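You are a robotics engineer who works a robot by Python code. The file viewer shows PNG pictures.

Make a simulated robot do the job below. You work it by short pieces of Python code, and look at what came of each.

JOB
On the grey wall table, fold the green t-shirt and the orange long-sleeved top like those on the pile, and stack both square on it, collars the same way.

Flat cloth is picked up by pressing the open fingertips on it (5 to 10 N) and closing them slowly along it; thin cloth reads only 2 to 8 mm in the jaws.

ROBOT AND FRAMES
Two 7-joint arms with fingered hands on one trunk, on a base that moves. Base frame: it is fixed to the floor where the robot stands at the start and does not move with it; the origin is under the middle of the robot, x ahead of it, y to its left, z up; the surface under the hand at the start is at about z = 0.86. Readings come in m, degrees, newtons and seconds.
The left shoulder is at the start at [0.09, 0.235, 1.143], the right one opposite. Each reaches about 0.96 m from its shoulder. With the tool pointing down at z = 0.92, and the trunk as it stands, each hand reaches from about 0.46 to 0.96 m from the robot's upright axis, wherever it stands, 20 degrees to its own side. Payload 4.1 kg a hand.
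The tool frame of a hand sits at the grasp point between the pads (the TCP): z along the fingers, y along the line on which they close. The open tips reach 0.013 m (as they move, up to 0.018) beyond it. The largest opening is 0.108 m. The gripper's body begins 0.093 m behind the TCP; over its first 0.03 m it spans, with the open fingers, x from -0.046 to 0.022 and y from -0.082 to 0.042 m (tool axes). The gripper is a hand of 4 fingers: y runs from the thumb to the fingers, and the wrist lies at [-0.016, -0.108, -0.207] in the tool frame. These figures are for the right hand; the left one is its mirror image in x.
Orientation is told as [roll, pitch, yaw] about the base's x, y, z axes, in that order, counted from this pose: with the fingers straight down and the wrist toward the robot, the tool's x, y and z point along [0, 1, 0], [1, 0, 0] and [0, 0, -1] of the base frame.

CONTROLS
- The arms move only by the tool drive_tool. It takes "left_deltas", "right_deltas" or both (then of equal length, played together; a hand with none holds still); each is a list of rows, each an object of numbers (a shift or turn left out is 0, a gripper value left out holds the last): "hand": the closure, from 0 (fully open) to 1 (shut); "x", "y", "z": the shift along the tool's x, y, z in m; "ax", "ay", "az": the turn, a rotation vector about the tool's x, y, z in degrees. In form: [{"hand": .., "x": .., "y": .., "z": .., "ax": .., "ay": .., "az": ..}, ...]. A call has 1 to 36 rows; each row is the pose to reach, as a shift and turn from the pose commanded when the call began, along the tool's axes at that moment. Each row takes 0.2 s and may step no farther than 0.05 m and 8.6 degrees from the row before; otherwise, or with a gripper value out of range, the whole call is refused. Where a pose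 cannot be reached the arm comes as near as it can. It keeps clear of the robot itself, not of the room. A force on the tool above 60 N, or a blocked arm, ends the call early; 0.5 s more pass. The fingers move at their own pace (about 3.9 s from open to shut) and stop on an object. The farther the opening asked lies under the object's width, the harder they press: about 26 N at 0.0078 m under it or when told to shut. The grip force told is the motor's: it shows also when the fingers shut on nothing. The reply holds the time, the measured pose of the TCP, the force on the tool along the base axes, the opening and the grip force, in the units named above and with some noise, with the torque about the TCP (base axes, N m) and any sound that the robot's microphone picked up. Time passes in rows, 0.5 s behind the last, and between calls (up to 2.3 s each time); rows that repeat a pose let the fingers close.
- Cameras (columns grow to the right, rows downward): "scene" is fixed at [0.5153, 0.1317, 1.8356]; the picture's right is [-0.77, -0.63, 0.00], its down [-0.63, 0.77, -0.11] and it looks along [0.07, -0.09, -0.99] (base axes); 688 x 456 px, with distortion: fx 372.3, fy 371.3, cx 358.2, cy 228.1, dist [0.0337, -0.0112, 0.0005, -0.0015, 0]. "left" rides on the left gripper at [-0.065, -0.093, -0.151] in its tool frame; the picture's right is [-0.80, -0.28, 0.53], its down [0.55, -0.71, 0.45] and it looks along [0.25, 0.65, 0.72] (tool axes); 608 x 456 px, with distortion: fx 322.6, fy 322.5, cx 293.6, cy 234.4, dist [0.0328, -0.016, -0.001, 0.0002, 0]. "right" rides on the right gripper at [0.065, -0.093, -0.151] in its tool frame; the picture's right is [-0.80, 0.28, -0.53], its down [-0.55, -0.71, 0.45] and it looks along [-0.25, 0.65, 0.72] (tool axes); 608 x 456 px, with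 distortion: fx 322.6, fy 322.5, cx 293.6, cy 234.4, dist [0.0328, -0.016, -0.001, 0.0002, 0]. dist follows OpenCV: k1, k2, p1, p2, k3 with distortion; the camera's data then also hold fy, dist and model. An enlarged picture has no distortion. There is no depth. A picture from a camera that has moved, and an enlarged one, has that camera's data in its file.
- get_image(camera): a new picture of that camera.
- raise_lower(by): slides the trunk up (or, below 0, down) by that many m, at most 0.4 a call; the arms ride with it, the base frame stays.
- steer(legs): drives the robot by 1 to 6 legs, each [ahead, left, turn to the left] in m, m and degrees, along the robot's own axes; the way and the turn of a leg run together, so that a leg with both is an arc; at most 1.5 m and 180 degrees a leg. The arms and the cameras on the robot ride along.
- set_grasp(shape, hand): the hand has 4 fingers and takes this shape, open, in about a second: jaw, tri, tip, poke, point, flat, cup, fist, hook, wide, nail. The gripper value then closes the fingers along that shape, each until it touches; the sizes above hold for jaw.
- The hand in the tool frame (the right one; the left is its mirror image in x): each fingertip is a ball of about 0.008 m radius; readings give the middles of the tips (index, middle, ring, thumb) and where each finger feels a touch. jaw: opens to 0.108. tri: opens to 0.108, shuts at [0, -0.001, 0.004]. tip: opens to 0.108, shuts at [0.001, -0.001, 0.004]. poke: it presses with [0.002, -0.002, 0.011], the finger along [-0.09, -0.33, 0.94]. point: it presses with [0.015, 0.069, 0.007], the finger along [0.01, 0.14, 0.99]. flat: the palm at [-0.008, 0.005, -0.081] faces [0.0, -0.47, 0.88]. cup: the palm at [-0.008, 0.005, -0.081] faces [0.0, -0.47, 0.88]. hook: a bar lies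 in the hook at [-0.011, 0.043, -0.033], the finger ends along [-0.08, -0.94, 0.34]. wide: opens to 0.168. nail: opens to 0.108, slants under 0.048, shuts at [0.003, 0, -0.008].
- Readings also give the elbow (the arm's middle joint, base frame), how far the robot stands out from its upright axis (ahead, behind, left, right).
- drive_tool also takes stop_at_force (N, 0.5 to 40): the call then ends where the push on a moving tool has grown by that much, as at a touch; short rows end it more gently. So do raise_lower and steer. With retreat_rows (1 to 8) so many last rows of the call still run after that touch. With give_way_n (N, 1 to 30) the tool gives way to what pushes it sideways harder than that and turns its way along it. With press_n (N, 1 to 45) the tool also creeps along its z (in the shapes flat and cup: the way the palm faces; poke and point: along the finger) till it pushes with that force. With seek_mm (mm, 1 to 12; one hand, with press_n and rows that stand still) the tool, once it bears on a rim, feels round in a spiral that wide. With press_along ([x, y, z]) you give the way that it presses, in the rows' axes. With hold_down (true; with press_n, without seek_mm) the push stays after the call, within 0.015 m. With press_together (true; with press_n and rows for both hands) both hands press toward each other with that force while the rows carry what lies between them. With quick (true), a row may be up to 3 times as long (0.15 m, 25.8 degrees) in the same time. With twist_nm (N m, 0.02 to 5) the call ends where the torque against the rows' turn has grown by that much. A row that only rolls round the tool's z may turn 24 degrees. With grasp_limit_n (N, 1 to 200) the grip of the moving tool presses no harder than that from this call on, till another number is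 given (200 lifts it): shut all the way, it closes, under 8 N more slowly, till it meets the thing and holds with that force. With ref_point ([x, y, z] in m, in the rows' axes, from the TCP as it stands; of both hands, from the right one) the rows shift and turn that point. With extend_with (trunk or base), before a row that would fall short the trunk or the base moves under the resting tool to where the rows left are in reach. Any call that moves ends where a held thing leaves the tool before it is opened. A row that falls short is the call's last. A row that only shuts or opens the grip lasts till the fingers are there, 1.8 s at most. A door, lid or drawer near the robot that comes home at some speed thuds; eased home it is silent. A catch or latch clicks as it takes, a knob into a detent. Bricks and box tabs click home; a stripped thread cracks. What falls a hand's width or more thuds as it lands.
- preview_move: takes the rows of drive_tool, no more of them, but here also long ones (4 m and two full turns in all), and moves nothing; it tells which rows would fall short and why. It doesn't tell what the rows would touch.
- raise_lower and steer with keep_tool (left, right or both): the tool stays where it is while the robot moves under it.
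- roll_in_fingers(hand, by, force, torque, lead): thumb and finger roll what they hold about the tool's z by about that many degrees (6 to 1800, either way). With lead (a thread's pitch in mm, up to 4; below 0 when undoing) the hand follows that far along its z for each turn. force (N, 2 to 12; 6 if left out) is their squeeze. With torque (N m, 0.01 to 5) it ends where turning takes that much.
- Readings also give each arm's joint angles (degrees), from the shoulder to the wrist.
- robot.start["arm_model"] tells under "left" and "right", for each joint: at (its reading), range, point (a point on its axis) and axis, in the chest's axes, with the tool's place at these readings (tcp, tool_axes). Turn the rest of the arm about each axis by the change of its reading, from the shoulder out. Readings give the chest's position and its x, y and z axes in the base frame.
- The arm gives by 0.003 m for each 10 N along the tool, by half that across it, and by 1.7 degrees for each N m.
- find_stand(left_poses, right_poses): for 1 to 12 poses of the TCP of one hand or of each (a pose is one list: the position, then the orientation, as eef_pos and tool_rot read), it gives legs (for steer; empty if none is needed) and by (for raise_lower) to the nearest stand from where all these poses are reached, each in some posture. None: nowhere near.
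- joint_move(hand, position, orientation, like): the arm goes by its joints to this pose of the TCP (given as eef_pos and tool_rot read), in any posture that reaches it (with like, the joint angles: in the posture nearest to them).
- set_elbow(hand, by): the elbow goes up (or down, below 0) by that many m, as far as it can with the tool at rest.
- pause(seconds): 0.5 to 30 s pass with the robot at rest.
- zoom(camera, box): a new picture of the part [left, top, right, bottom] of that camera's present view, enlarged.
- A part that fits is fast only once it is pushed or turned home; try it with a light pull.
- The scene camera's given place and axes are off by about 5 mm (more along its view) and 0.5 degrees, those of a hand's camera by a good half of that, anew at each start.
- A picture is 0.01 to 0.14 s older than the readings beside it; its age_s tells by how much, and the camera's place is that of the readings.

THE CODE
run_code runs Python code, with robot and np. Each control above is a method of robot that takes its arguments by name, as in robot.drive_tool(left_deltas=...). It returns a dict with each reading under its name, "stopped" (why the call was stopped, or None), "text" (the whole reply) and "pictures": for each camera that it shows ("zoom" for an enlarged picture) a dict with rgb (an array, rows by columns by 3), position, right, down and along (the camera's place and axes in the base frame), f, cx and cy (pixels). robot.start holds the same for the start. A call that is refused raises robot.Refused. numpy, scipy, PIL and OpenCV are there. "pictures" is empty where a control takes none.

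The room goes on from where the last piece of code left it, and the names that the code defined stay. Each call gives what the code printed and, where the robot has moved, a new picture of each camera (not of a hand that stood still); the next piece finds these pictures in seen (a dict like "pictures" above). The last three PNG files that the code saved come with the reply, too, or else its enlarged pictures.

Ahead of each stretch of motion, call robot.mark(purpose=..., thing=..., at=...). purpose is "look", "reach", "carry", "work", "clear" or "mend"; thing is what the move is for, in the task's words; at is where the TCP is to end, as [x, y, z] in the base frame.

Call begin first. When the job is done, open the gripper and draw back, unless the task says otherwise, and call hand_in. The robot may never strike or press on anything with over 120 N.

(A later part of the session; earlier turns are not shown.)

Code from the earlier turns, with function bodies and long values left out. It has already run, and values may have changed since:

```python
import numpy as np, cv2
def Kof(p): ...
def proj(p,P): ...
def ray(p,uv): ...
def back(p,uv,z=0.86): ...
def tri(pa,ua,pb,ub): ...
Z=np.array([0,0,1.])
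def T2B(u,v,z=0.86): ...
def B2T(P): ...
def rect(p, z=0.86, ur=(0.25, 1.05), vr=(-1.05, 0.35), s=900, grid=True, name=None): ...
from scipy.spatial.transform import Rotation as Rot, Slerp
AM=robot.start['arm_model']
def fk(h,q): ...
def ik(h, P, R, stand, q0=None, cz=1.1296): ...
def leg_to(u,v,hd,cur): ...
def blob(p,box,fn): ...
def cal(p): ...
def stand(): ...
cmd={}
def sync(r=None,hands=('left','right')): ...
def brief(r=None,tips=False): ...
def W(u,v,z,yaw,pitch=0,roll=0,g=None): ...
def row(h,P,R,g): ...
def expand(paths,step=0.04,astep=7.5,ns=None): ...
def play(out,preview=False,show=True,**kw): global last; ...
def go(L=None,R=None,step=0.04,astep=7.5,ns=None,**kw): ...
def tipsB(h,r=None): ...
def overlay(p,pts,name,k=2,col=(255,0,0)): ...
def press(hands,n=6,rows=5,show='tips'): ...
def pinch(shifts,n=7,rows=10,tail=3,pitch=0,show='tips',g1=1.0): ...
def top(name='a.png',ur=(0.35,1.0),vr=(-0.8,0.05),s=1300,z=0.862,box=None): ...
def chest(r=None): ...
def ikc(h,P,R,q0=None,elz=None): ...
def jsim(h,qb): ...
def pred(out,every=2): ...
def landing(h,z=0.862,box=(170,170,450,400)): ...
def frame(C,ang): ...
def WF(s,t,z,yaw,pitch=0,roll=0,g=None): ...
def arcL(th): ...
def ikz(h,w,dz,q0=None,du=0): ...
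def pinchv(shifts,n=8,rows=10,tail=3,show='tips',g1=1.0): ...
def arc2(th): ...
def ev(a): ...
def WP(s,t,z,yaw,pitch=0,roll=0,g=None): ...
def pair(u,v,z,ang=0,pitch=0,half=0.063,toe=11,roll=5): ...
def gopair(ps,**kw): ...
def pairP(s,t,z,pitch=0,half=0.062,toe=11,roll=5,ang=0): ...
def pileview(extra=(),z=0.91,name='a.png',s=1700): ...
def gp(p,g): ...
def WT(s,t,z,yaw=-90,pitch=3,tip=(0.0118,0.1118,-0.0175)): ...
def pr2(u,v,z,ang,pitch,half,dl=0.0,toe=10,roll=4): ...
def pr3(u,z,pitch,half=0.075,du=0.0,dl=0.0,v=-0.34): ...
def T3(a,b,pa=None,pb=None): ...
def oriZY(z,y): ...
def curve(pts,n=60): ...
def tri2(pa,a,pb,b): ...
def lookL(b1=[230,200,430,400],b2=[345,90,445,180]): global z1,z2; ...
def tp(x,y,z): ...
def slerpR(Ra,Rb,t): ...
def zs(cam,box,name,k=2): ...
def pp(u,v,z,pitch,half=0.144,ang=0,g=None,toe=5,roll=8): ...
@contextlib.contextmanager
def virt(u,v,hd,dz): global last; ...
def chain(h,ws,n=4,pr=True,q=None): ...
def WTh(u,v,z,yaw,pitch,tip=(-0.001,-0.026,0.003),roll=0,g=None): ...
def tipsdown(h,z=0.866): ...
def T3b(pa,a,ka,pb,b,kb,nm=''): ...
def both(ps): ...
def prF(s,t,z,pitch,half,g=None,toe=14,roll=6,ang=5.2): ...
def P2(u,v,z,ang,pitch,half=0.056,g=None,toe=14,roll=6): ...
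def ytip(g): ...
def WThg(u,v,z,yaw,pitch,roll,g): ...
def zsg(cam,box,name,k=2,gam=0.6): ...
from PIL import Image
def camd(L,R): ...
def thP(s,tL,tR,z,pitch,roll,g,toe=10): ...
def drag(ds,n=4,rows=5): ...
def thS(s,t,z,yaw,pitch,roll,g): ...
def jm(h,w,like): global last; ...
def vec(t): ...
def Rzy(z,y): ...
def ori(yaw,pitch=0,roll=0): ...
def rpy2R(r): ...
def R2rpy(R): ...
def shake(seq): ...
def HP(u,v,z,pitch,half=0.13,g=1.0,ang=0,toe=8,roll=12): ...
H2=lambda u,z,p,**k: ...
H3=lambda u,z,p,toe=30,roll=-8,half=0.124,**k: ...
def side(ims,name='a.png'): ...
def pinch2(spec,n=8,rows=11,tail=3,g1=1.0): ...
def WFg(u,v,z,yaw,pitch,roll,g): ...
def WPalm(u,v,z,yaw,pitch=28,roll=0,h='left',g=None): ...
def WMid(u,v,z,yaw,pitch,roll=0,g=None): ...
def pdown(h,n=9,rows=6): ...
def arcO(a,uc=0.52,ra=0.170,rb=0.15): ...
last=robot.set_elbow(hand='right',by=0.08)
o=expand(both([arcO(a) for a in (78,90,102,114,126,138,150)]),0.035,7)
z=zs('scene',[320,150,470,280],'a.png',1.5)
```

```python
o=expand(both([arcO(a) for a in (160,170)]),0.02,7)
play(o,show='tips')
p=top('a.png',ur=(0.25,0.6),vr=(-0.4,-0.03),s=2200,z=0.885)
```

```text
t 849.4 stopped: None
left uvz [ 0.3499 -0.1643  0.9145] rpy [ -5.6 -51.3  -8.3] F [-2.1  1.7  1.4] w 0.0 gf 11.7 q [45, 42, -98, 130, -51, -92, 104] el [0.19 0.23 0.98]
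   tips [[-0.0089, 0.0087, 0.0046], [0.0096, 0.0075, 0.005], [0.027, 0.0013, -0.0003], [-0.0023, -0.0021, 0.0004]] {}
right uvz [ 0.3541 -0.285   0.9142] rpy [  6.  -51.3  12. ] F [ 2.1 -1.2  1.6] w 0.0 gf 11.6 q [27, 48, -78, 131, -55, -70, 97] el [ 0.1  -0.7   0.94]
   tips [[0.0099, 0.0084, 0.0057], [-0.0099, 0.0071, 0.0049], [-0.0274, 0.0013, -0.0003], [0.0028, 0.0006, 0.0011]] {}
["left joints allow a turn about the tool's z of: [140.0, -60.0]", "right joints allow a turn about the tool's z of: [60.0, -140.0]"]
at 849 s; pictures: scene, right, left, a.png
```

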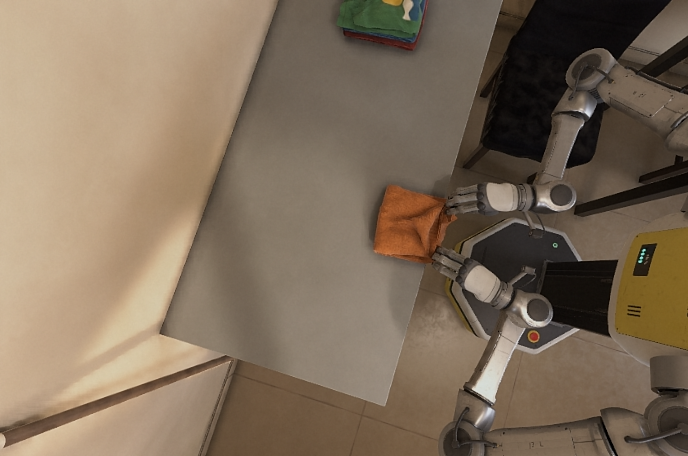

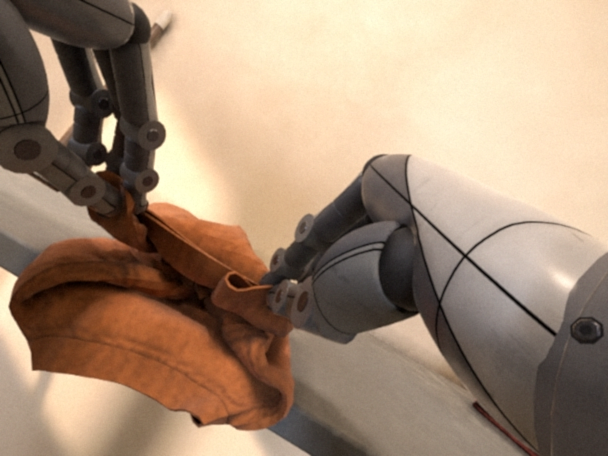

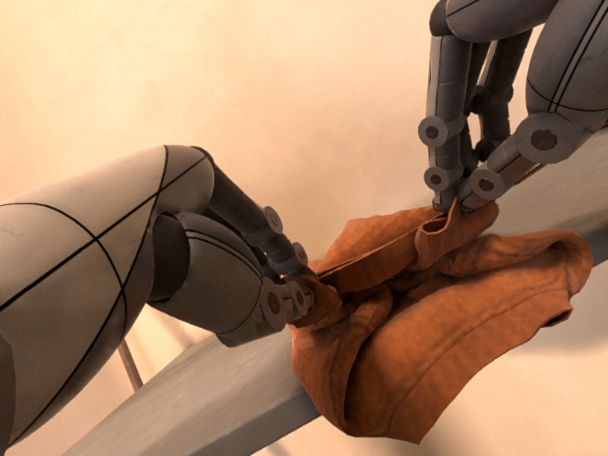

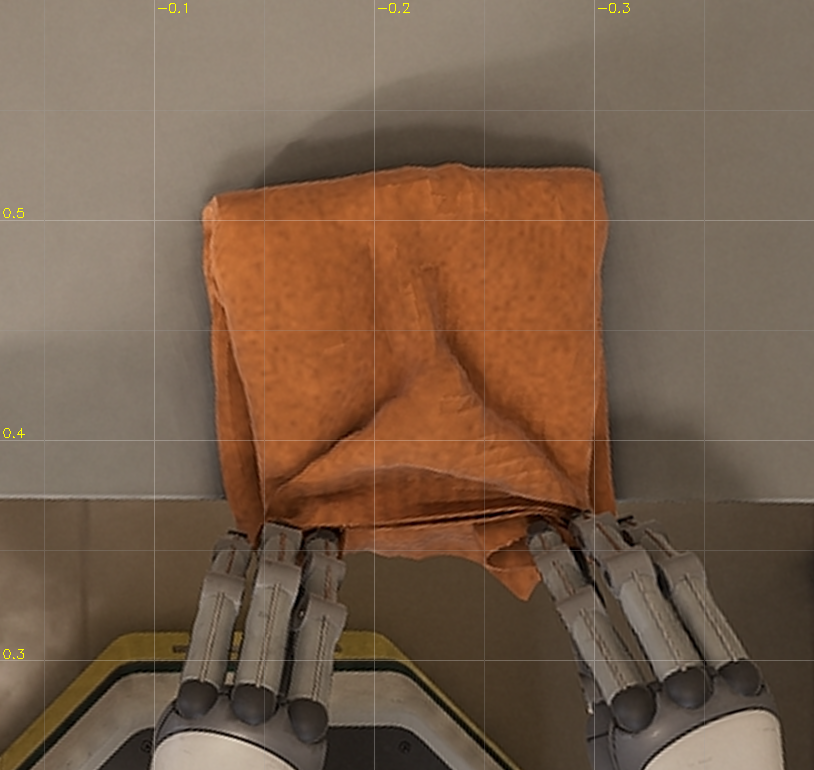

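```python
pl,pr=seen['left'],seen['right']
# collar tips / shoulder corners by triangulation
for nm,a,b in (('L tip',(420,443),(32,367)),('R tip',(572,312),(200,423)),('L sh',(347,432),(10,305)),('R sh',(592,243),(290,410)),('peak',(352,220),(243,228))):
    P,e=tri(pl,a,pr,b);print(nm,B2T(P)[0].round(3),round(e,4))
Ls=[W(0.345,-0.161,0.897,-9,62,-6,1.0)];Rs=[W(0.340,-0.288,0.897,12,62,6,1.0)]
print(camd(Ls[0],Rs[0]))
vR=-0.283;vL=-0.171
RR=Rs+[WThg(0.30,vR,0.875,12,70,5,0.3),WThg(0.285,vR,0.82,12,80,4,0.02),WThg(0.32,vR,0.785,12,80,4,0.02),WThg(0.360,vR,0.79,12,80,4,0.02),WThg(0.348,vR,0.86,12,74,4,1.0)]
LL=Ls+[WThg(0.30,vL,0.875,-8,70,-5,0.3),WThg(0.285,vL,0.82,-8,80,-4,0.02),WThg(0.32,vL,0.785,-8,80,-4,0.02),WThg(0.360,vL,0.79,-8,80,-4,0.02),WThg(0.348,vL,0.86,-8,74,-4,1.0)]
chain('right',RR);chain('left',LL)
print([round(camd(Ls[0],r),3) for r in RR],[round(camd(l,RR[-1]),3) for l in LL])
print(AM['left']['range'],AM['right']['range'])
```

```text
L tip [ 0.345 -0.184  0.816] 0.0016
R tip [ 0.323 -0.276  0.849] 0.0025
L sh [ 0.352 -0.151  0.835] 0.0032
R sh [ 0.343 -0.314  0.865] 0.0003
peak [ 0.435 -0.227  0.936] 0.0034
0.09752399924959211
right [ 0.34  -0.288  0.897] [ 24.  47. -80. 122. -74. -69. 109.] 0.0 0.0 [ 0.08 -0.7   0.93]
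right [ 0.312 -0.281  0.919] [ 22.  45. -81. 122. -84. -73. 109.] 0.0 0.0 [ 0.07 -0.69  0.92]
right [ 0.292 -0.282  0.88 ] [ 20.  42. -84. 109. -99. -80. 120.] 0.0 0.0 [ 0.06 -0.68  0.9 ]
right [ 0.327 -0.282  0.845] [ 22.  40. -83. 100. -98. -80. 127.] 0.0 0.0 [ 0.08 -0.66  0.9 ]
right [ 0.367 -0.282  0.85 ] [ 25.  40. -81.  98. -95. -78. 129.] 0.0 0.0 [ 0.1  -0.66  0.9 ]
right [ 0.348 -0.283  0.869] [ 24.  43. -81. 108. -89. -75. 121.] 0.0 0.0 [ 0.09 -0.68  0.91]
left [ 0.345 -0.161  0.897] [  43.   42. -101.  120.  -65.  -91.  112.] 0.0 0.0 [0.18 0.23 0.97]
left [ 0.313 -0.173  0.919] [  40.   37. -102.  120.  -75.  -97.  106.] 0.0 0.0 [0.18 0.21 0.94]
left [ 0.292 -0.172  0.88 ] [  37.   33. -105.  107.  -86. -102.  112.] 0.0 0.0 [0.16 0.19 0.92]
left [ 0.327 -0.172  0.845] [  37.   32. -104.   98.  -84. -100.  120.] 0.0 0.0 [0.16 0.19 0.91]
left [ 0.367 -0.172  0.85 ] [  40.   33. -102.   96.  -81.  -97.  123.] 0.0 0.0 [0.18 0.18 0.93]
left [ 0.348 -0.171  0.869] [  40.   35. -102.  106.  -77.  -96.  117.] 0.0 0.0 [0.18 0.2  0.93]
[np.float64(0.098), np.float64(0.092), np.float64(0.118), np.float64(0.137), np.float64(0.137), np.float64(0.108)] [np.float64(0.108), np.float64(0.099), np.float64(0.081), np.float64(0.078), np.float64(0.08), np.float64(0.066)]
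[[-66.0, 170.0], [-23.0, 147.0], [-147.0, 147.0], [2.0, 144.0], [-164.0, 164.0], [-115.0, 115.0], [-172.0, 172.0]] [[-66.0, 170.0], [-23.0, 147.0], [-147.0, 147.0], [2.0, 144.0], [-164.0, 164.0], [-115.0, 115.0], [-172.0, 172.0]]
at 849 s; pictures: none, as the robot has not moved
```

```python
robot.mark(purpose='work',thing='orange long-sleeved top',at=Ls[0][0].tolist())
go(L=Ls,R=Rs,step=0.01,astep=5,show=False)
th=B2T(cmd['right'][0]+cmd['right'][1]@np.array([0,-ytip(1.0),0.003]))[0];print(th)
vR=-0.283
RR=[WThg(th[0]-0.003,th[1],th[2],12,64,6,0.78),WThg(th[0]-0.02,th[1],th[2]-0.002,12,67,5,0.55),WThg(0.295,vR,0.872,12,72,5,0.3),WThg(0.283,vR,0.825,12,80,4,0.05),WThg(0.31,vR,0.79,12,80,4,0.02)]
robot.mark(purpose='reach',thing='orange long-sleeved top',at=RR[-1][0].tolist())
go(R=RR,step=0.02,astep=5,ns=[4,4,4,4,3],show='tips')
p=top('a.png',ur=(0.25,0.6),vr=(-0.4,-0.03),s=2200,z=0.885)
```

```text
[ 0.33837866 -0.28802404  0.88765277]
t 854.9 stopped: None
left uvz [ 0.3441 -0.161   0.894 ] rpy [ -5.8 -61.6  -9.2] F [-2.3 -0.1  0.6] w 0.0 gf 11.7 q [42, 42, -101, 121, -66, -91, 111] el [0.18 0.23 0.96]
   tips [[-0.0089, 0.0087, 0.0046], [0.0096, 0.0075, 0.005], [0.027, 0.0013, -0.0003], [-0.0023, -0.0021, 0.0004]] {}
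right uvz [ 0.317  -0.2816  0.8472] rpy [  5.1 -79.7  10.9] F [ 0.8 -0.9  3.5] w 0.0881 gf 0.1 q [20, 40, -82, 102, -99, -79, 125] el [ 0.07 -0.67  0.89]
   tips [[0.0096, 0.0513, 0.0032], [-0.01, 0.0522, 0.0035], [-0.0285, 0.0518, 0.0005], [-0.0058, -0.0524, 0.0034]] {}
["right joints allow a turn about the tool's z of: [140.0, -260.0]"]
at 855 s; pictures: scene, right, left, a.png
```

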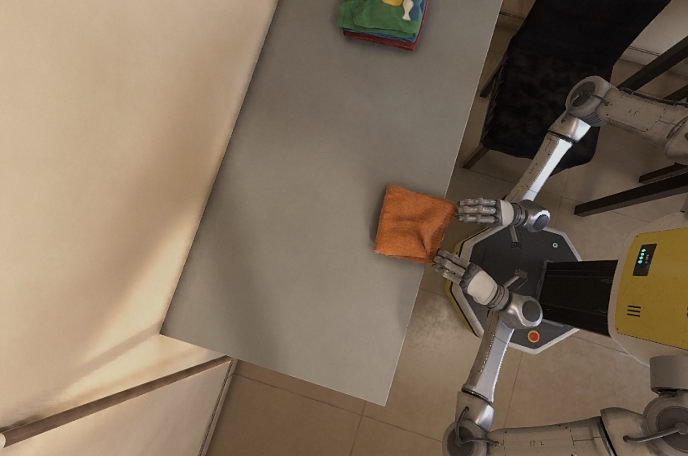

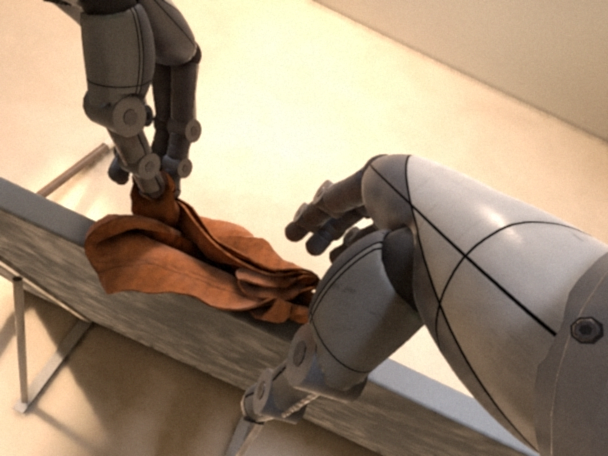

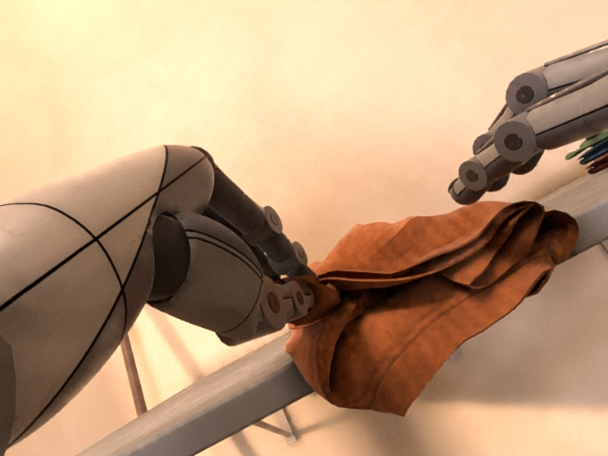

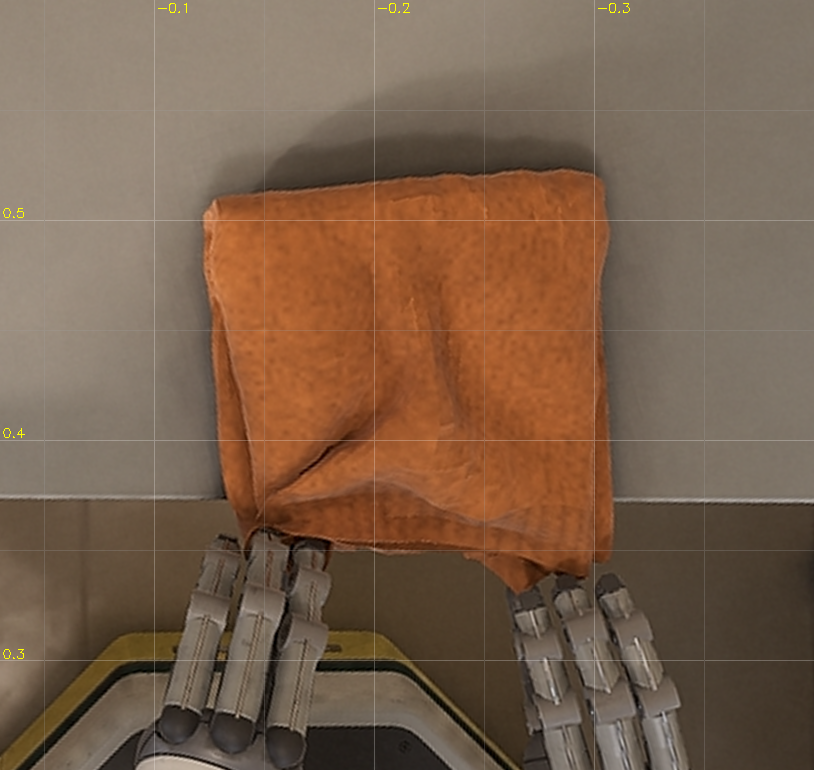

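```python
vR=-0.282
keys=[(0.02,0.340,0.790,80),(0.02,0.360,0.795,80),(0.25,0.358,0.817,79),(0.40,0.355,0.831,78),(0.6,0.353,0.847,77),(0.8,0.353,0.855,75),(1.0,0.353,0.861,74)]
RR=[WThg(u,vR,z,11,pt,4,g) for g,u,z,pt in keys]
o=expand({'right':RR},0.02,5,ns=[2,2,4,3,4,4,4]);o['right']+=[o['right'][-1]]*3
print(min(camd(cmd['left'],r) for r in o['right']))
robot.mark(purpose='reach',thing='orange long-sleeved top',at=RR[-1][0].tolist())
play(o,show='tips')
p=top('a.png',ur=(0.25,0.6),vr=(-0.4,-0.03),s=2200,z=0.885)
r=robot.get_image(camera='left'); Image.fromarray(r['pictures']['left']['rgb']).save('left.png')
```

```text
0.10435502118774836
t 860.8 stopped: None
left uvz [ 0.344  -0.1607  0.8941] rpy [ -5.8 -61.6  -9.2] F [-2.9 -0.7  1.3] w 0.0 gf 11.6 q [42, 42, -101, 121, -66, -91, 111] el [0.18 0.23 0.96]
   tips [[-0.0089, 0.0087, 0.0046], [0.0097, 0.0081, 0.0028], [0.027, 0.0013, -0.0003], [-0.0018, -0.0026, 0.0019]] {}
right uvz [ 0.352  -0.2821  0.8698] rpy [  3.8 -74.1  11. ] F [ 1.8 -0.3  9.1] w 0.0 gf 25.9 q [22, 42, -79, 108, -90, -74, 120] el [ 0.08 -0.67  0.9 ]
   tips [[0.01, 0.0047, 0.0056], [-0.013, 0.0072, 0.0067], [-0.0277, 0.0014, 0.0001], [-0.0003, -0.0132, 0.0042]] {}
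["right joints allow a turn about the tool's z of: [80.0, -230.0]"]
at 861 s; pictures: scene, right, a.png, left.png
```

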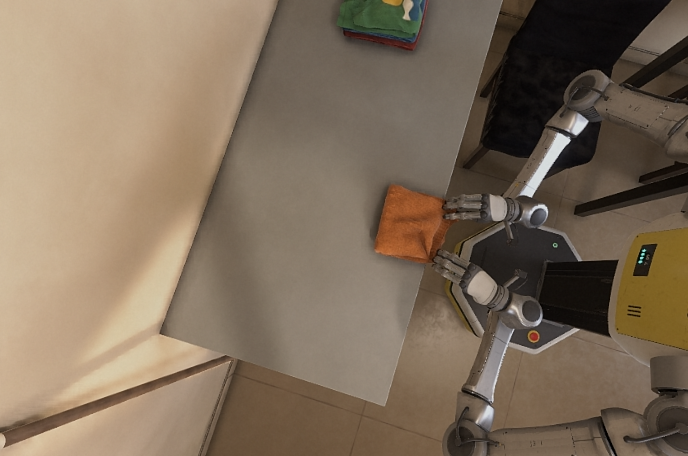

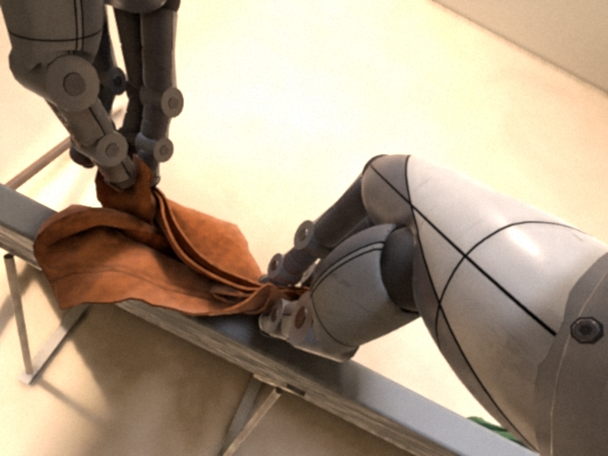

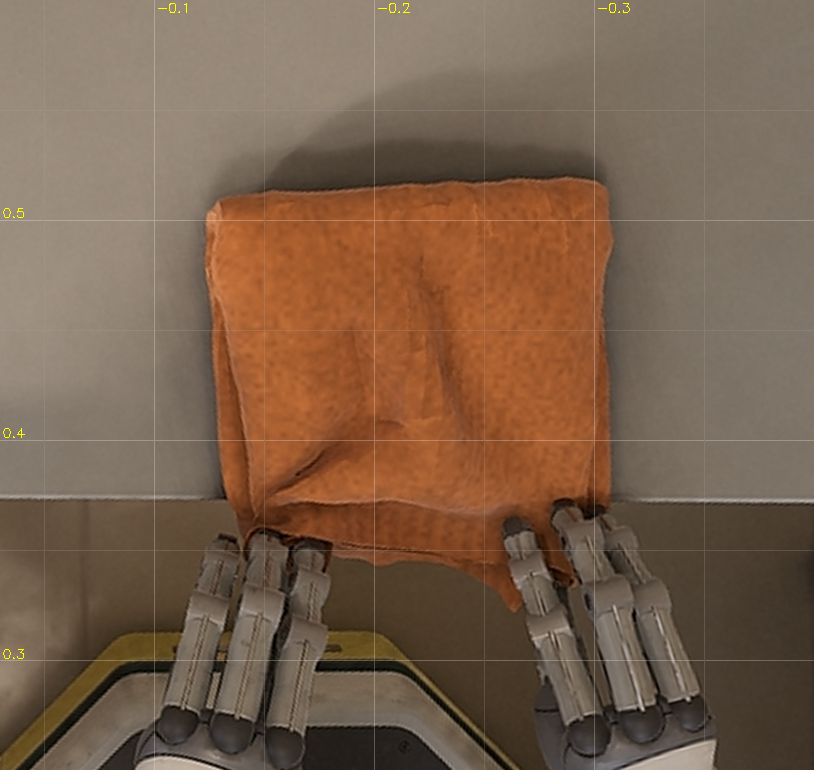

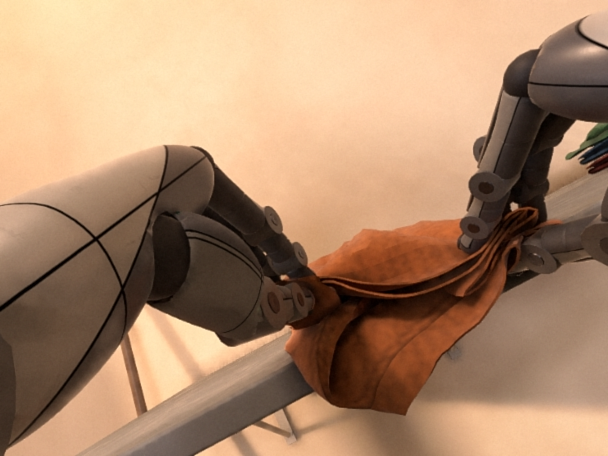

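```python
vL=-0.171
w0=W(0.339,-0.160,0.893,-9,63,-6,1.0)
th=B2T(w0[0]+w0[1]@np.array([0,-ytip(1.0),0.003]))[0];print(th)
LL=[w0,WThg(th[0]-0.003,th[1],th[2],-9,65,-6,0.78),WThg(th[0]-0.02,th[1],th[2]-0.002,-9,67,-5,0.55),WThg(0.297,-0.165,0.870,-9,72,-5,0.3),WThg(0.290,vL,0.82,-9,80,-4,0.05),WThg(0.315,vL,0.783,-9,80,-4,0.02)]
o=expand({'left':LL},0.02,5,ns=[1,4,4,4,4,3])
print(min(camd(l,cmd['right']) for l in o['left']))
pred(o,5)
robot.mark(purpose='reach',thing='orange long-sleeved top',at=LL[-1][0].tolist())
play(o,show='tips')
p=top('a.png',ur=(0.25,0.6),vr=(-0.4,-0.03),s=2200,z=0.885)
r=robot.get_image(camera='right'); Image.fromarray(r['pictures']['right']['rgb']).save('right.png')
```

```text
[ 0.33754098 -0.16008641  0.88362643]
0.07829618737774477
left 0 [ 0.339 -0.16   0.893] [  42.   41. -101.  120.  -67.  -91.  112.] 0.0 [0.18 0.23 0.96]
left 5 [ 0.337 -0.161  0.906] [  42.   41. -101.  120.  -69.  -92.  111.] 0.0 [0.18 0.23 0.96]
left 10 [ 0.318 -0.164  0.913] [  41.   39. -102.  120.  -74.  -95.  109.] 0.0 [0.17 0.22 0.95]
left 15 [ 0.3   -0.171  0.887] [  38.   35. -104.  110.  -84. -100.  112.] 0.0 [0.16 0.2  0.93]
left 19 [ 0.322 -0.172  0.843] [  37.   33. -104.   98.  -85. -100.  121.] 0.0 [0.16 0.19 0.91]
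t 865.9 stopped: None
left uvz [ 0.3214 -0.1723  0.8393] rpy [ -2.9 -79.6 -10.2] F [-2.8  2.7  1.6] w 0.079 gf 0.2 q [34, 33, -100, 99, -87, -96, 120] el [0.15 0.19 0.9 ]
   tips [[-0.0091, 0.048, 0.0048], [0.0097, 0.0491, 0.0042], [0.0271, 0.0492, -0.0003], [0.0052, -0.0487, 0.0025]] {}
right uvz [ 0.3517 -0.282   0.8695] rpy [  3.8 -73.9  11.1] F [ 1.8 -0.7  9.4] w 0.0 gf 25.6 q [22, 42, -79, 108, -90, -74, 119] el [ 0.08 -0.67  0.9 ]
   tips [[0.0107, 0.0055, 0.0046], [-0.0132, 0.0069, 0.007], [-0.0287, 0.0008, 0.0017], [0.0002, -0.0119, 0.0036]] {}
["left joints allow a turn about the tool's z of: [240.0, -110.0]"]
at 866 s; pictures: scene, left, a.png, right.png
```

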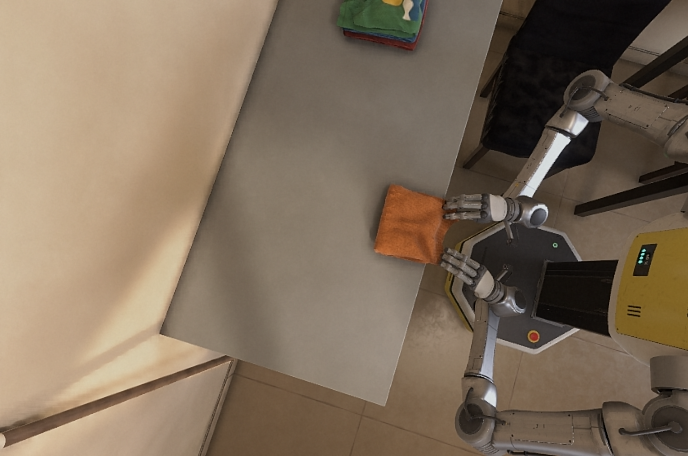

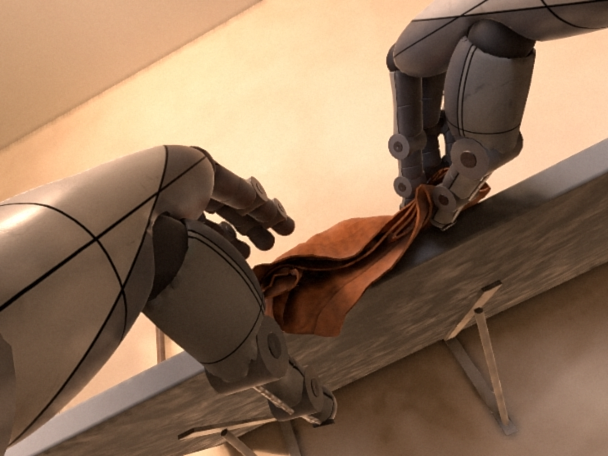

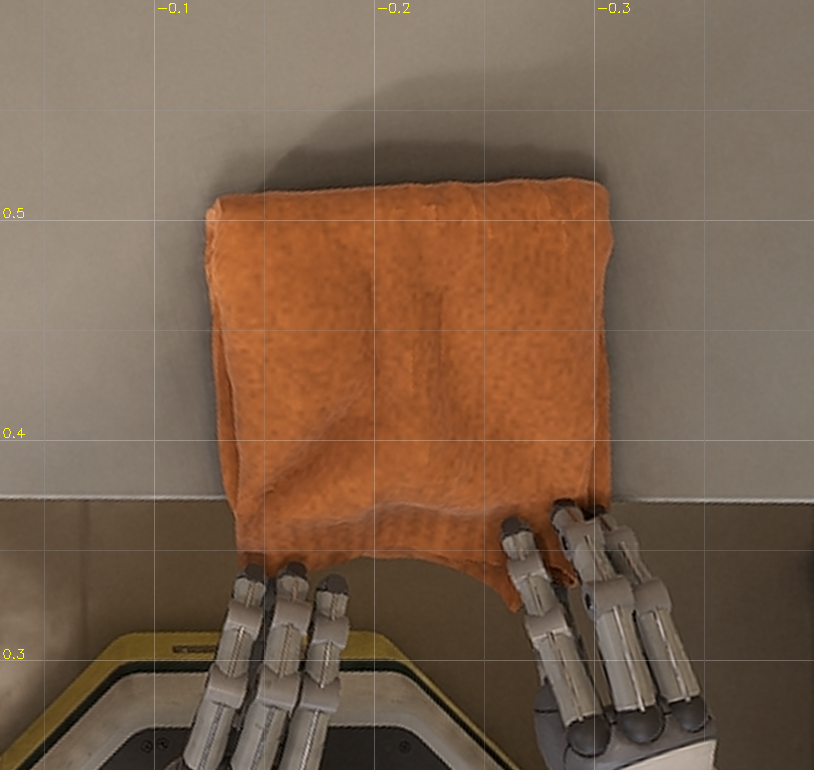

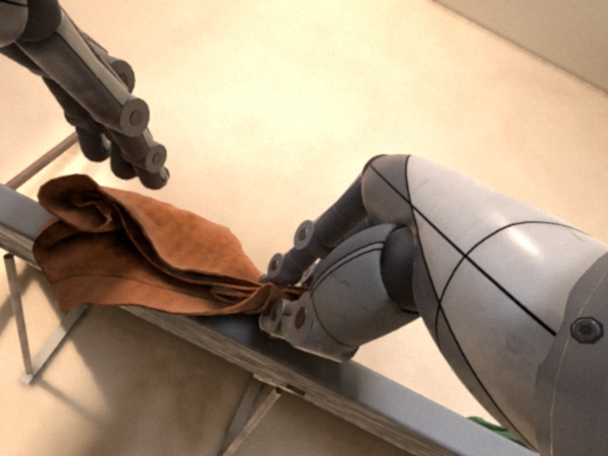

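```python
vL=-0.170
keys=[(0.02,0.343,0.784,80),(0.02,0.364,0.792,80),(0.25,0.361,0.817,79),(0.40,0.357,0.831,78),(0.6,0.353,0.847,77),(0.8,0.352,0.856,75),(1.0,0.352,0.863,74)]
LL=[WThg(u,vL,z,-10,pt,-4,g) for g,u,z,pt in keys]
o=expand({'left':LL},0.02,5,ns=[3,2,4,3,4,4,4]);o['left']+=[o['left'][-1]]*3
print(min(camd(l,cmd['right']) for l in o['left']))
robot.mark(purpose='reach',thing='orange long-sleeved top',at=LL[-1][0].tolist())
play(o,show='tips')
p=top('a.png',ur=(0.25,0.6),vr=(-0.4,-0.03),s=2200,z=0.885)
r=robot.get_image(camera='right'); Image.fromarray(r['pictures']['right']['rgb']).save('right.png')
```

```text
0.06870389242059982
t 872.0 stopped: None
left uvz [ 0.3508 -0.1695  0.8715] rpy [ -3.5 -73.8 -10.3] F [0.1 1.3 7.1] w 0.0 gf 26.3 q [38, 37, -98, 107, -79, -91, 117] el [0.17 0.21 0.93]
   tips [[-0.0099, 0.0062, 0.0049], [0.0072, 0.0083, 0.0052], [0.0284, 0.0027, 0.0011], [0.0001, -0.0117, 0.0044]] {}
right uvz [ 0.3516 -0.282   0.8694] rpy [  3.7 -73.9  11.1] F [ 1.8 -0.9  9.5] w 0.0 gf 26.3 q [22, 42, -79, 108, -90, -74, 119] el [ 0.08 -0.67  0.9 ]
   tips [[0.0107, 0.0055, 0.0046], [-0.0132, 0.0069, 0.007], [-0.0287, 0.0008, 0.0017], [0.0002, -0.0119, 0.0036]] {}
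["left joints allow a turn about the tool's z of: [200.0, -130.0]"]
at 873 s; pictures: scene, left, a.png, right.png
```

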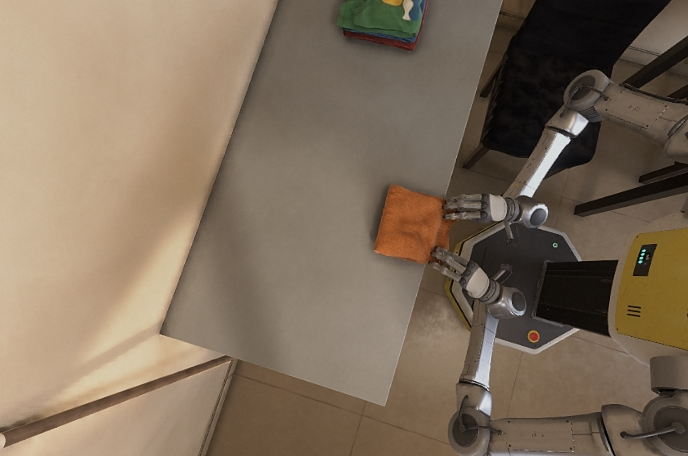

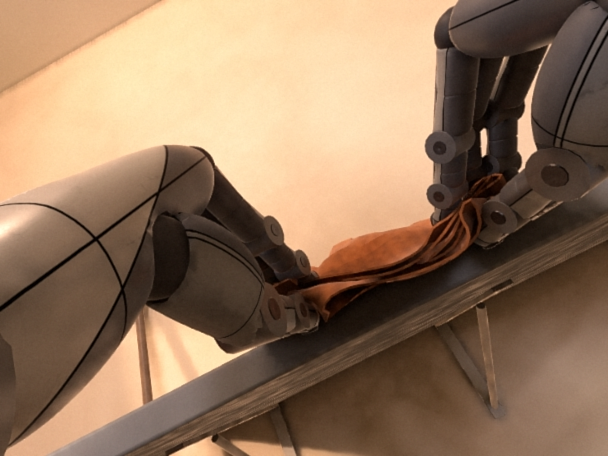

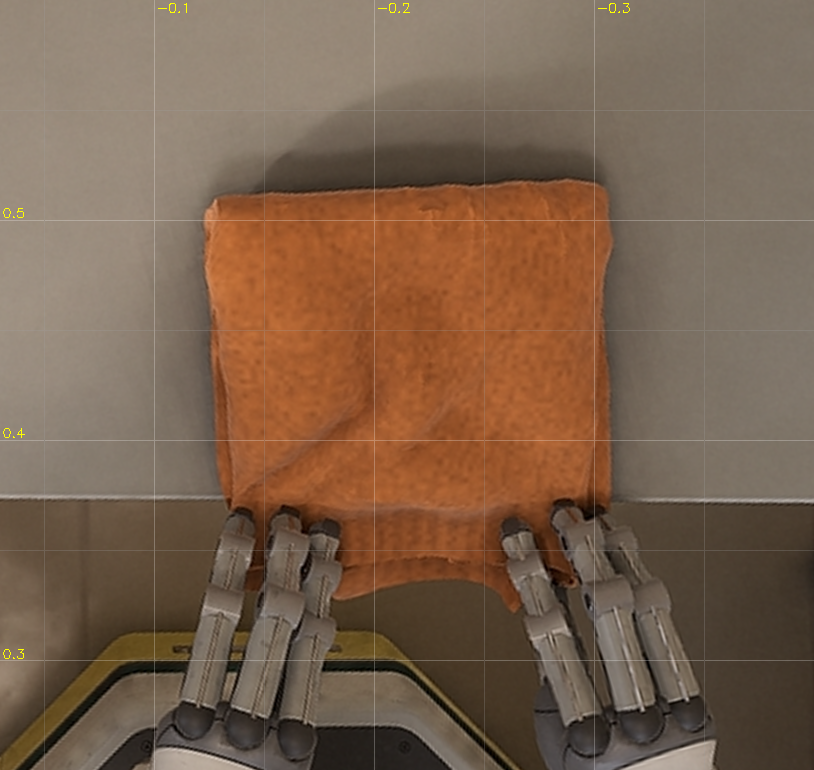

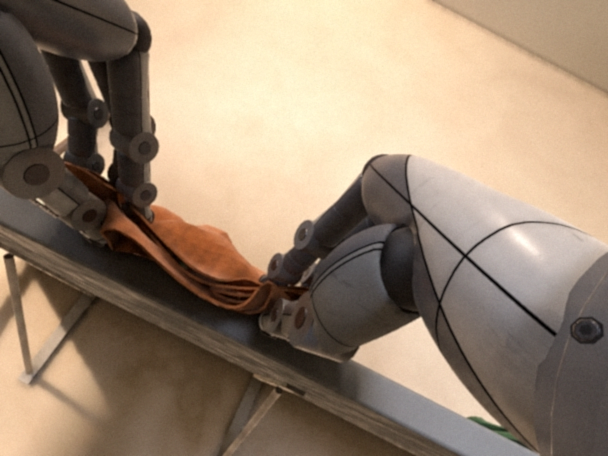

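```python
vc=-0.226
lift=[P2(0.350,vc,0.895,0.5,70,0.056,1.0,10.5,4),P2(0.380,vc,0.962,0.5,54,0.056,1.0,11,5),P2(0.435,vc+0.002,1.018,0.5,34,0.056,1.0,12,7),P2(0.485,vc+0.003,1.06,0.5,16,0.056,1.0,12,9),P2(0.50,vc+0.003,1.095,0.5,8,0.056,1.0,12,10)]
print([round(camd(*s),3) for s in lift])
rl=chain('left',[s[0] for s in lift]);rr=chain('right',[s[1] for s in lift])
def layO(a,s0=0.004,r=0.166,z0=0.946,t=0.0,pmin=-30):
    th=np.radians(a);s=s0+r*np.sin(th);z=z0+r*np.cos(th)*(1-0.06*np.sin(2*th))+0.004*a/90
    pitch=pmin*a/90;roll=10+4*min(1,a/60)
    return gp(pairP(s,t,z,pitch,0.056,11,roll),1.0)
for dz in (0.04,):
    S=(0.083,-0.313,-22)
    s_=stand()
    def carry(w):
        Rz=Rot.from_euler('z',S[2]-s_[2],degrees=True).as_matrix()
        return (T2B(S[0],S[1],0)+Rz@(w[0]-T2B(s_[0],s_[1],0))+dz*Z,Rz@w[1],w[2])
    keep=dict(cmd)
    cl,cr=carry(lift[-1][0]),carry(lift[-1][1]);print('after drive',B2T(cl[0]),B2T(cr[0]))
    cmd['left']=cl[:2];cmd['right']=cr[:2]
    seq=[gp(pairP(0.004,0,1.14,0,0.056,11,10),1.0)]+[layO(a) for a in (0,20,40,60,75,90)]
    with virt(*S,dz):
        chain('left',[s[0] for s in seq],q=rl[-1][0],n=6);chain('right',[s[1] for s in seq],q=rr[-1][0],n=6)
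    cmd.update(keep)
    print([round(camd(*s),3) for s in seq])
```

```text
[np.float64(0.07), np.float64(0.08), np.float64(0.091), np.float64(0.088), np.float64(0.086)]
left [ 0.35  -0.17   0.895] [ 39.  39. -97. 113. -74. -90. 112.] 0.0 0.0 [0.17 0.22 0.94]
left [ 0.38  -0.17   0.962] [ 47.  44. -91. 131. -47. -87. 101.] 0.0 0.0 [0.2  0.24 1.  ]
left [ 0.435 -0.168  1.018] [ 61.  51. -78. 137.  -4. -80.  96.] 0.0 0.0 [0.24 0.25 1.1 ]
left [ 0.485 -0.167  1.06 ] [ 74.  54. -70. 129.  35. -72.  89.] 0.0 0.0 [0.26 0.24 1.18]
left [ 0.5   -0.167  1.095] [ 81.  54. -67. 122.  53. -72.  82.] 0.0 0.0 [0.27 0.23 1.22]
right [ 0.35  -0.282  0.895] [ 23.  43. -78. 115. -83. -71. 113.] 0.0 0.0 [ 0.08 -0.68  0.91]
right [ 0.38  -0.282  0.962] [ 32.  47. -75. 132. -50. -72.  93.] 0.0 0.0 [ 0.13 -0.69  0.95]
right [ 0.435 -0.28   1.018] [ 50.  51. -66. 138.  -4. -77.  85.] 0.0 0.0 [ 0.21 -0.69  1.05]
right [ 0.485 -0.279  1.06 ] [ 65.  53. -58. 129.  36. -75.  79.] 0.0 0.0 [ 0.25 -0.68  1.13]
right [ 0.5   -0.279  1.095] [ 72.  53. -55. 123.  53. -77.  74.] 0.0 0.0 [ 0.26 -0.66  1.18]
after drive [[ 0.69649858 -0.51300018  1.135     ]] [[ 0.65545045 -0.61720695  1.135     ]]
left [ 0.568 -0.721  1.14 ] [  99.   13.  -70.   95.   60. -100.  118.] 0.0 0.0 [ 0.57 -0.34  1.29]
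left [ 0.568 -0.721  1.112] [ 96.  13. -73.  96.  58. -99. 119.] 0.0 0.0 [ 0.58 -0.34  1.27]
left [ 0.625 -0.715  1.097] [ 93.  16. -71.  89.  61. -92. 111.] 0.0 0.0 [ 0.59 -0.31  1.26]
left [ 0.674 -0.71   1.067] [ 90.  17. -69.  80.  64. -86. 102.] 0.0 0.0 [ 0.6  -0.3   1.24]
left [ 0.711 -0.706  1.027] [ 87.  15. -68.  69.  68. -81.  94.] 0.0 0.0 [ 0.6  -0.31  1.22]
left [ 0.728 -0.704  0.991] [ 85.  12. -68.  59.  72. -78.  87.] 0.0 0.0 [ 0.59 -0.32  1.2 ]
left [ 0.733 -0.704  0.95 ] [ 84.   8. -67.  48.  75. -76.  80.] 0.0 0.0 [ 0.57 -0.34  1.18]
right [ 0.58  -0.832  1.14 ] [ 64.  73. -41. 102. 100. -70.   8.] 0.0 0.0 [ 0.16 -0.94  1.24]
right [ 0.58  -0.832  1.112] [ 61.  73. -41. 104.  99. -67.   7.] 0.0 0.0 [ 0.16 -0.94  1.23]
right [ 0.636 -0.826  1.097] [ 69.  62. -47.  89.  96. -75.   6.] 0.0 0.0 [ 0.24 -0.91  1.23]
right [ 0.686 -0.821  1.067] [ 75.  50. -52.  71.  95. -80.   1.] 0.0 0.0 [ 0.31 -0.87  1.22]
right [ 0.723 -0.817  1.027] [ 80.  38. -56.  48.  93. -84.  -8.] 0.0 0.0 [ 0.38 -0.81  1.22]
right [ 0.739 -0.816  0.991] [ 85.  24. -57.  21.  91. -85. -20.] 0.003 1.1 [ 0.43 -0.73  1.23]
right [ 0.745 -0.815  0.95 ] [ 83.  22. -62.  21.  91. -83. -18.] 0.013 4.2 [ 0.43 -0.72  1.21]
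[np.float64(0.073), np.float64(0.073), np.float64(0.073), np.float64(0.073), np.float64(0.072), np.float64(0.066), np.float64(0.06)]
at 873 s; pictures: none, as the robot has not moved
```

```python
def simO(S,dz,pm=-30):
    s_=stand()
    def carry(w):
        Rz=Rot.from_euler('z',S[2]-s_[2],degrees=True).as_matrix()
        return (T2B(S[0],S[1],0)+Rz@(w[0]-T2B(s_[0],s_[1],0))+dz*Z,Rz@w[1],w[2])
    keep=dict(cmd)
    cl,cr=carry(lift[-1][0]),carry(lift[-1][1])
    cmd['left']=cl[:2];cmd['right']=cr[:2]
    seq=[gp(pairP(0.004,0,1.135,0,0.056,11,10),1.0)]+[layO(a,pmin=pm) for a in (0,30,60,75,90)]
    with virt(*S,dz):
        a=chain('left',[s[0] for s in seq],q=rl[-1][0],n=5,pr=False);b=chain('right',[s[1] for s in seq],q=rr[-1][0],n=5,pr=False)
    cmd.update(keep)
    print(S,dz,pm,'L0',a[0][0].round(0),'Lend',a[-1][0].round(0),round(a[-1][1],3),'R0',b[0][0].round(0),b[0][3].round(2),'Rend',b[-1][0].round(0),round(b[-1][1],3))
for hd in (-22,-17,-12):
    for dz in (0,-0.04):
        simO((0.085,-0.318,hd),dz)
simO((0.085,-0.318,-17),0,-22)
```

```text
(0.085, -0.318, -22) 0 -30 L0 [ 102.   15.  -69.   95.   64. -101.  117.] Lend [ 86.  11. -66.  53.  77. -79.  82.] 0.0 R0 [ 66.  73. -39. 102. 101. -74.   9.] [ 0.17 -0.94  1.22] Rend [ 85.  23. -61.  21.  91. -86. -17.] 0.01
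(0.085, -0.318, -22) -0.04 -30 L0 [ 106.   16.  -67.   92.   67. -102.  115.] Lend [ 89.  12. -65.  53.  78. -82.  82.] 0.0 R0 [ 70.  72. -37.  99. 103. -79.  10.] [ 0.18 -0.94  1.19] Rend [ 88.  24. -60.  21.  91. -89. -17.] 0.01
(0.085, -0.318, -17) 0 -30 L0 [104.   9. -69.  90.  63. -98. 114.] Lend [ 90.  -1. -66.  36.  79. -77.  73.] 0.0 R0 [ 61.  82. -36. 105. 104. -71.   9.] [ 0.17 -0.95  1.23] Rend [ 83.  28. -59.  21.  91. -89. -18.] 0.002
(0.085, -0.318, -17) -0.04 -30 L0 [108.  10. -67.  87.  67. -99. 112.] Lend [ 94.   1. -65.  37.  80. -80.  73.] 0.0 R0 [ 65.  81. -34. 102. 106. -76.  10.] [ 0.18 -0.94  1.2 ] Rend [ 86.  29. -59.  21.  91. -92. -17.] 0.002
(0.085, -0.318, -12) 0 -30 L0 [107.   3. -68.  85.  63. -96. 111.] Lend [ 97. -11. -74.  21.  90. -72.  65.] 0.006 R0 [ 55.  92. -34. 108. 109. -67.   8.] [ 0.16 -0.94  1.25] Rend [ 76.  43. -58.  44.  92. -90.  -7.] 0.0
(0.085, -0.318, -12) -0.04 -30 L0 [111.   4. -66.  82.  67. -96. 109.] Lend [100. -10. -71.  21.  90. -75.  65.] 0.006 R0 [ 60.  90. -32. 105. 110. -73.   9.] [ 0.17 -0.94  1.22] Rend [ 79.  44. -56.  44.  92. -93.  -6.] 0.0
(0.085, -0.318, -17) 0 -22 L0 [104.   9. -69.  90.  63. -98. 114.] Lend [ 88.   5. -70.  53.  71. -75.  84.] 0.0 R0 [ 61.  82. -36. 105. 104. -71.   9.] [ 0.17 -0.95  1.23] Rend [ 76.  40. -56.  47.  92. -83.  -8.] 0.0
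at 873 s; pictures: none, as the robot has not moved
```

```python
lift[-1]=P2(0.505,vc+0.003,1.125,0.5,6,0.056,1.0,12,10)
o=expand(both(lift),0.022,5)
robot.mark(purpose='carry',thing='orange long-sleeved top',at=lift[-1][0][0].tolist())
play(o,show='tips')
z=zs('scene',[320,150,470,280],'a.png',1.5)
```

```text
t 877.0 stopped: None
left uvz [ 0.5051 -0.1674  1.1212] rpy [ -9.8  -5.5 -11.6] F [-0.7 -1.9 -2.1] w 0.0 gf 26.5 q [84, 54, -63, 120, 60, -75, 80] el [0.27 0.22 1.24]
   tips [[-0.0102, 0.0044, 0.0055], [0.0155, 0.0049, 0.0057], [0.0277, -0.0047, -0.0022], [0.0002, -0.0135, 0.0047]] {}
right uvz [ 0.5063 -0.2782  1.1213] rpy [10.1 -5.6 12.3] F [ 0.  -1.7 -1. ] w 0.0 gf 25.8 q [74, 52, -51, 121, 59, -82, 72] el [ 0.27 -0.65  1.19]
   tips [[0.0086, 0.0032, 0.0045], [-0.0144, 0.0048, 0.0061], [-0.0278, 0.0, -0.0001], [0.0004, -0.0144, 0.0048]] {}
["left joints allow a turn about the tool's z of: [220.0, -150.0]", "right joints allow a turn about the tool's z of: [150.0, -220.0]"]
at 877 s; pictures: scene, right, left, a.png
```

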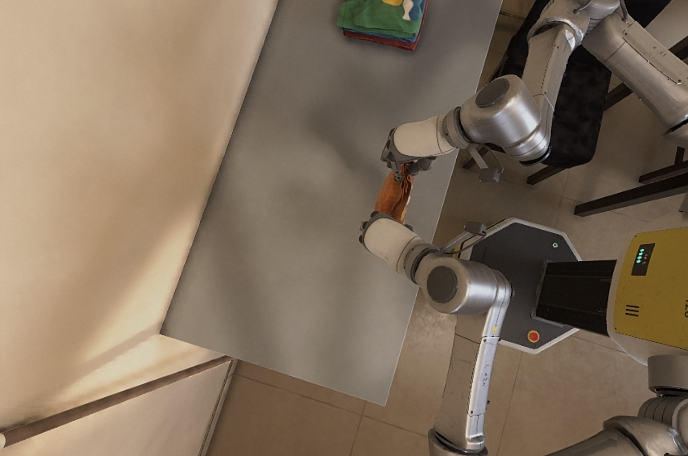

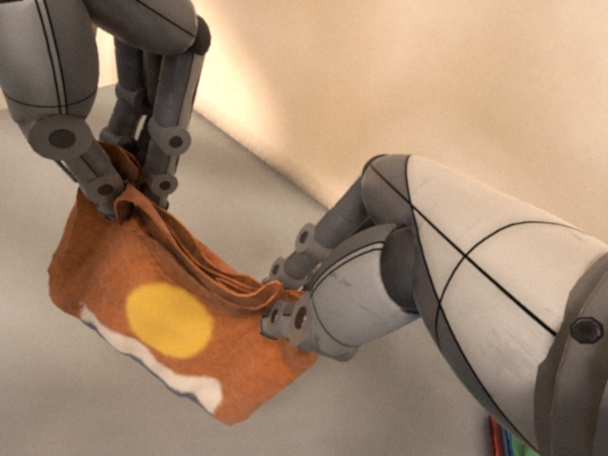

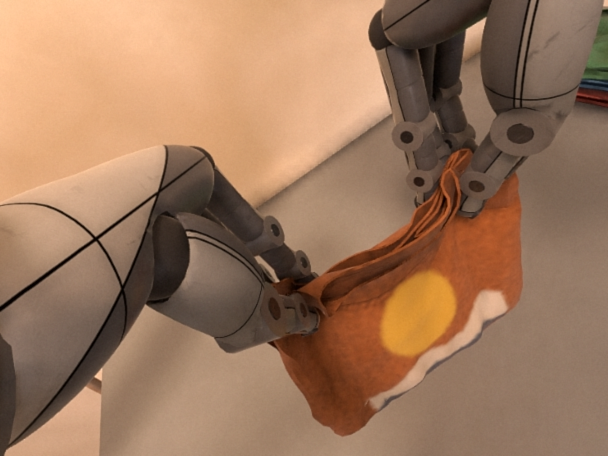

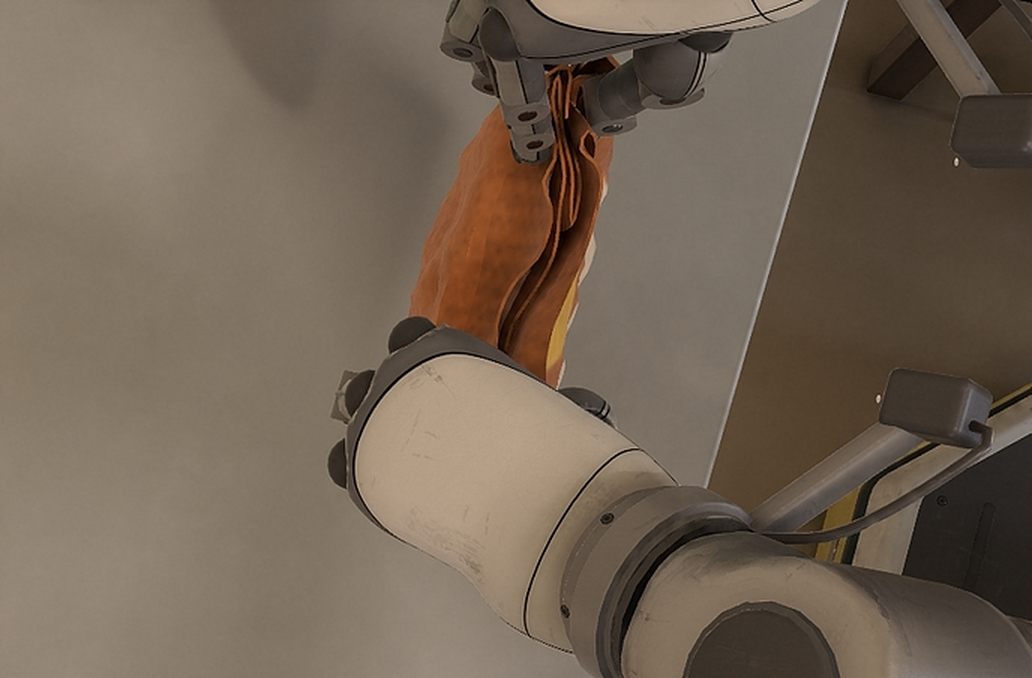

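```python
pl,pr=seen['left'],seen['right']
for nm,a,b in (('Lc',(340,434),(52,298)),('Rc',(519,298),(229,423)),('print L',(368,403),(82,308)),('print R',(505,305),(214,412)),('sun',(418,312),(170,319))):
    P,e=tri(pl,a,pr,b);print(nm,B2T(P)[0].round(3),round(e,4))
lg=leg_to(0.085,-0.318,-18,last['robot x, y, heading']);print(lg)
```

```text
Lc [ 0.48  -0.123  0.969] 0.0061
Rc [ 0.475 -0.301  0.997] 0.0023
print L [ 0.476 -0.16   1.002] 0.0041
print R [ 0.473 -0.287  1.006] 0.0042
sun [ 0.485 -0.225  1.059] 0.0032
[0.24409447085515817, -0.06972756173857403, -18.0]
at 877 s; pictures: none, as the robot has not moved
```

```python
robot.mark(purpose='carry',thing='orange long-sleeved top',at=pairP(0.004,0,1.13)[0][0].tolist())
keepc={h:B2T(cmd[h][0])[0] for h in cmd}
last=robot.steer(legs=[lg]);sync();brief();print(stand())
tgt=gp(pairP(0.012,-0.004,1.135,2,0.056,11,10),1.0)
o=expand(both([tgt]),0.022,4)
pred(o,4);print(min(camd(a,b) for a,b in zip(o['left'],o['right'])))
pileview([],z=0.92)
```

```text
t 880.0 stopped: None
left uvz [ 0.7173 -0.4719  1.1213] rpy [ -9.8  -5.6 -29.2] F [ 0.9 -1.3 -1.1] w 0.0 gf 25.5 q [84, 54, -63, 120, 60, -75, 80] el [ 0.62 -0.03  1.24]
right uvz [ 0.6847 -0.5783  1.1213] rpy [10.  -5.7 -5.4] F [ 1.4 -1.9 -1.3] w 0.0 gf 26.5 q [74, 52, -51, 121, 59, -82, 72] el [ 0.35 -0.86  1.19]
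(np.float64(0.08867513506604567), np.float64(-0.31809283302366076), np.float64(-17.4))
left 0 [ 0.707 -0.49   1.122] [ 85.  50. -64. 119.  59. -77.  83.] 0.0 [ 0.62 -0.05  1.24]
left 4 [ 0.667 -0.562  1.126] [ 91.  38. -67. 115.  58. -86.  96.] 0.0 [ 0.63 -0.14  1.25]
left 8 [ 0.627 -0.634  1.13 ] [ 97.  26. -69. 107.  59. -93. 106.] 0.0 [ 0.61 -0.23  1.26]
left 12 [ 0.587 -0.706  1.134] [103.  13. -70.  94.  61. -98. 113.] 0.0 [ 0.57 -0.32  1.28]
left 13 [ 0.576 -0.724  1.135] [104.   9. -70.  90.  62. -99. 114.] 0.0 [ 0.56 -0.34  1.28]
right 0 [ 0.678 -0.597  1.122] [ 73.  54. -50. 121.  61. -79.  68.] 0.0 [ 0.33 -0.88  1.18]
right 4 [ 0.65  -0.67   1.126] [ 68.  64. -43. 120.  73. -73.  53.] 0.0 [ 0.27 -0.91  1.19]
right 8 [ 0.623 -0.744  1.13 ] [ 63.  72. -37. 115.  86. -70.  34.] 0.0 [ 0.22 -0.94  1.2 ]
right 12 [ 0.595 -0.817  1.134] [ 59.  77. -31. 107.  99. -72.  14.] 0.0 [ 0.18 -0.94  1.2 ]
right 13 [ 0.588 -0.835  1.135] [ 58.  78. -30. 104. 102. -73.   9.] 0.0 [ 0.18 -0.95  1.2 ]
0.0751566029175003
at 881 s; pictures: scene, right, left, a.png
```

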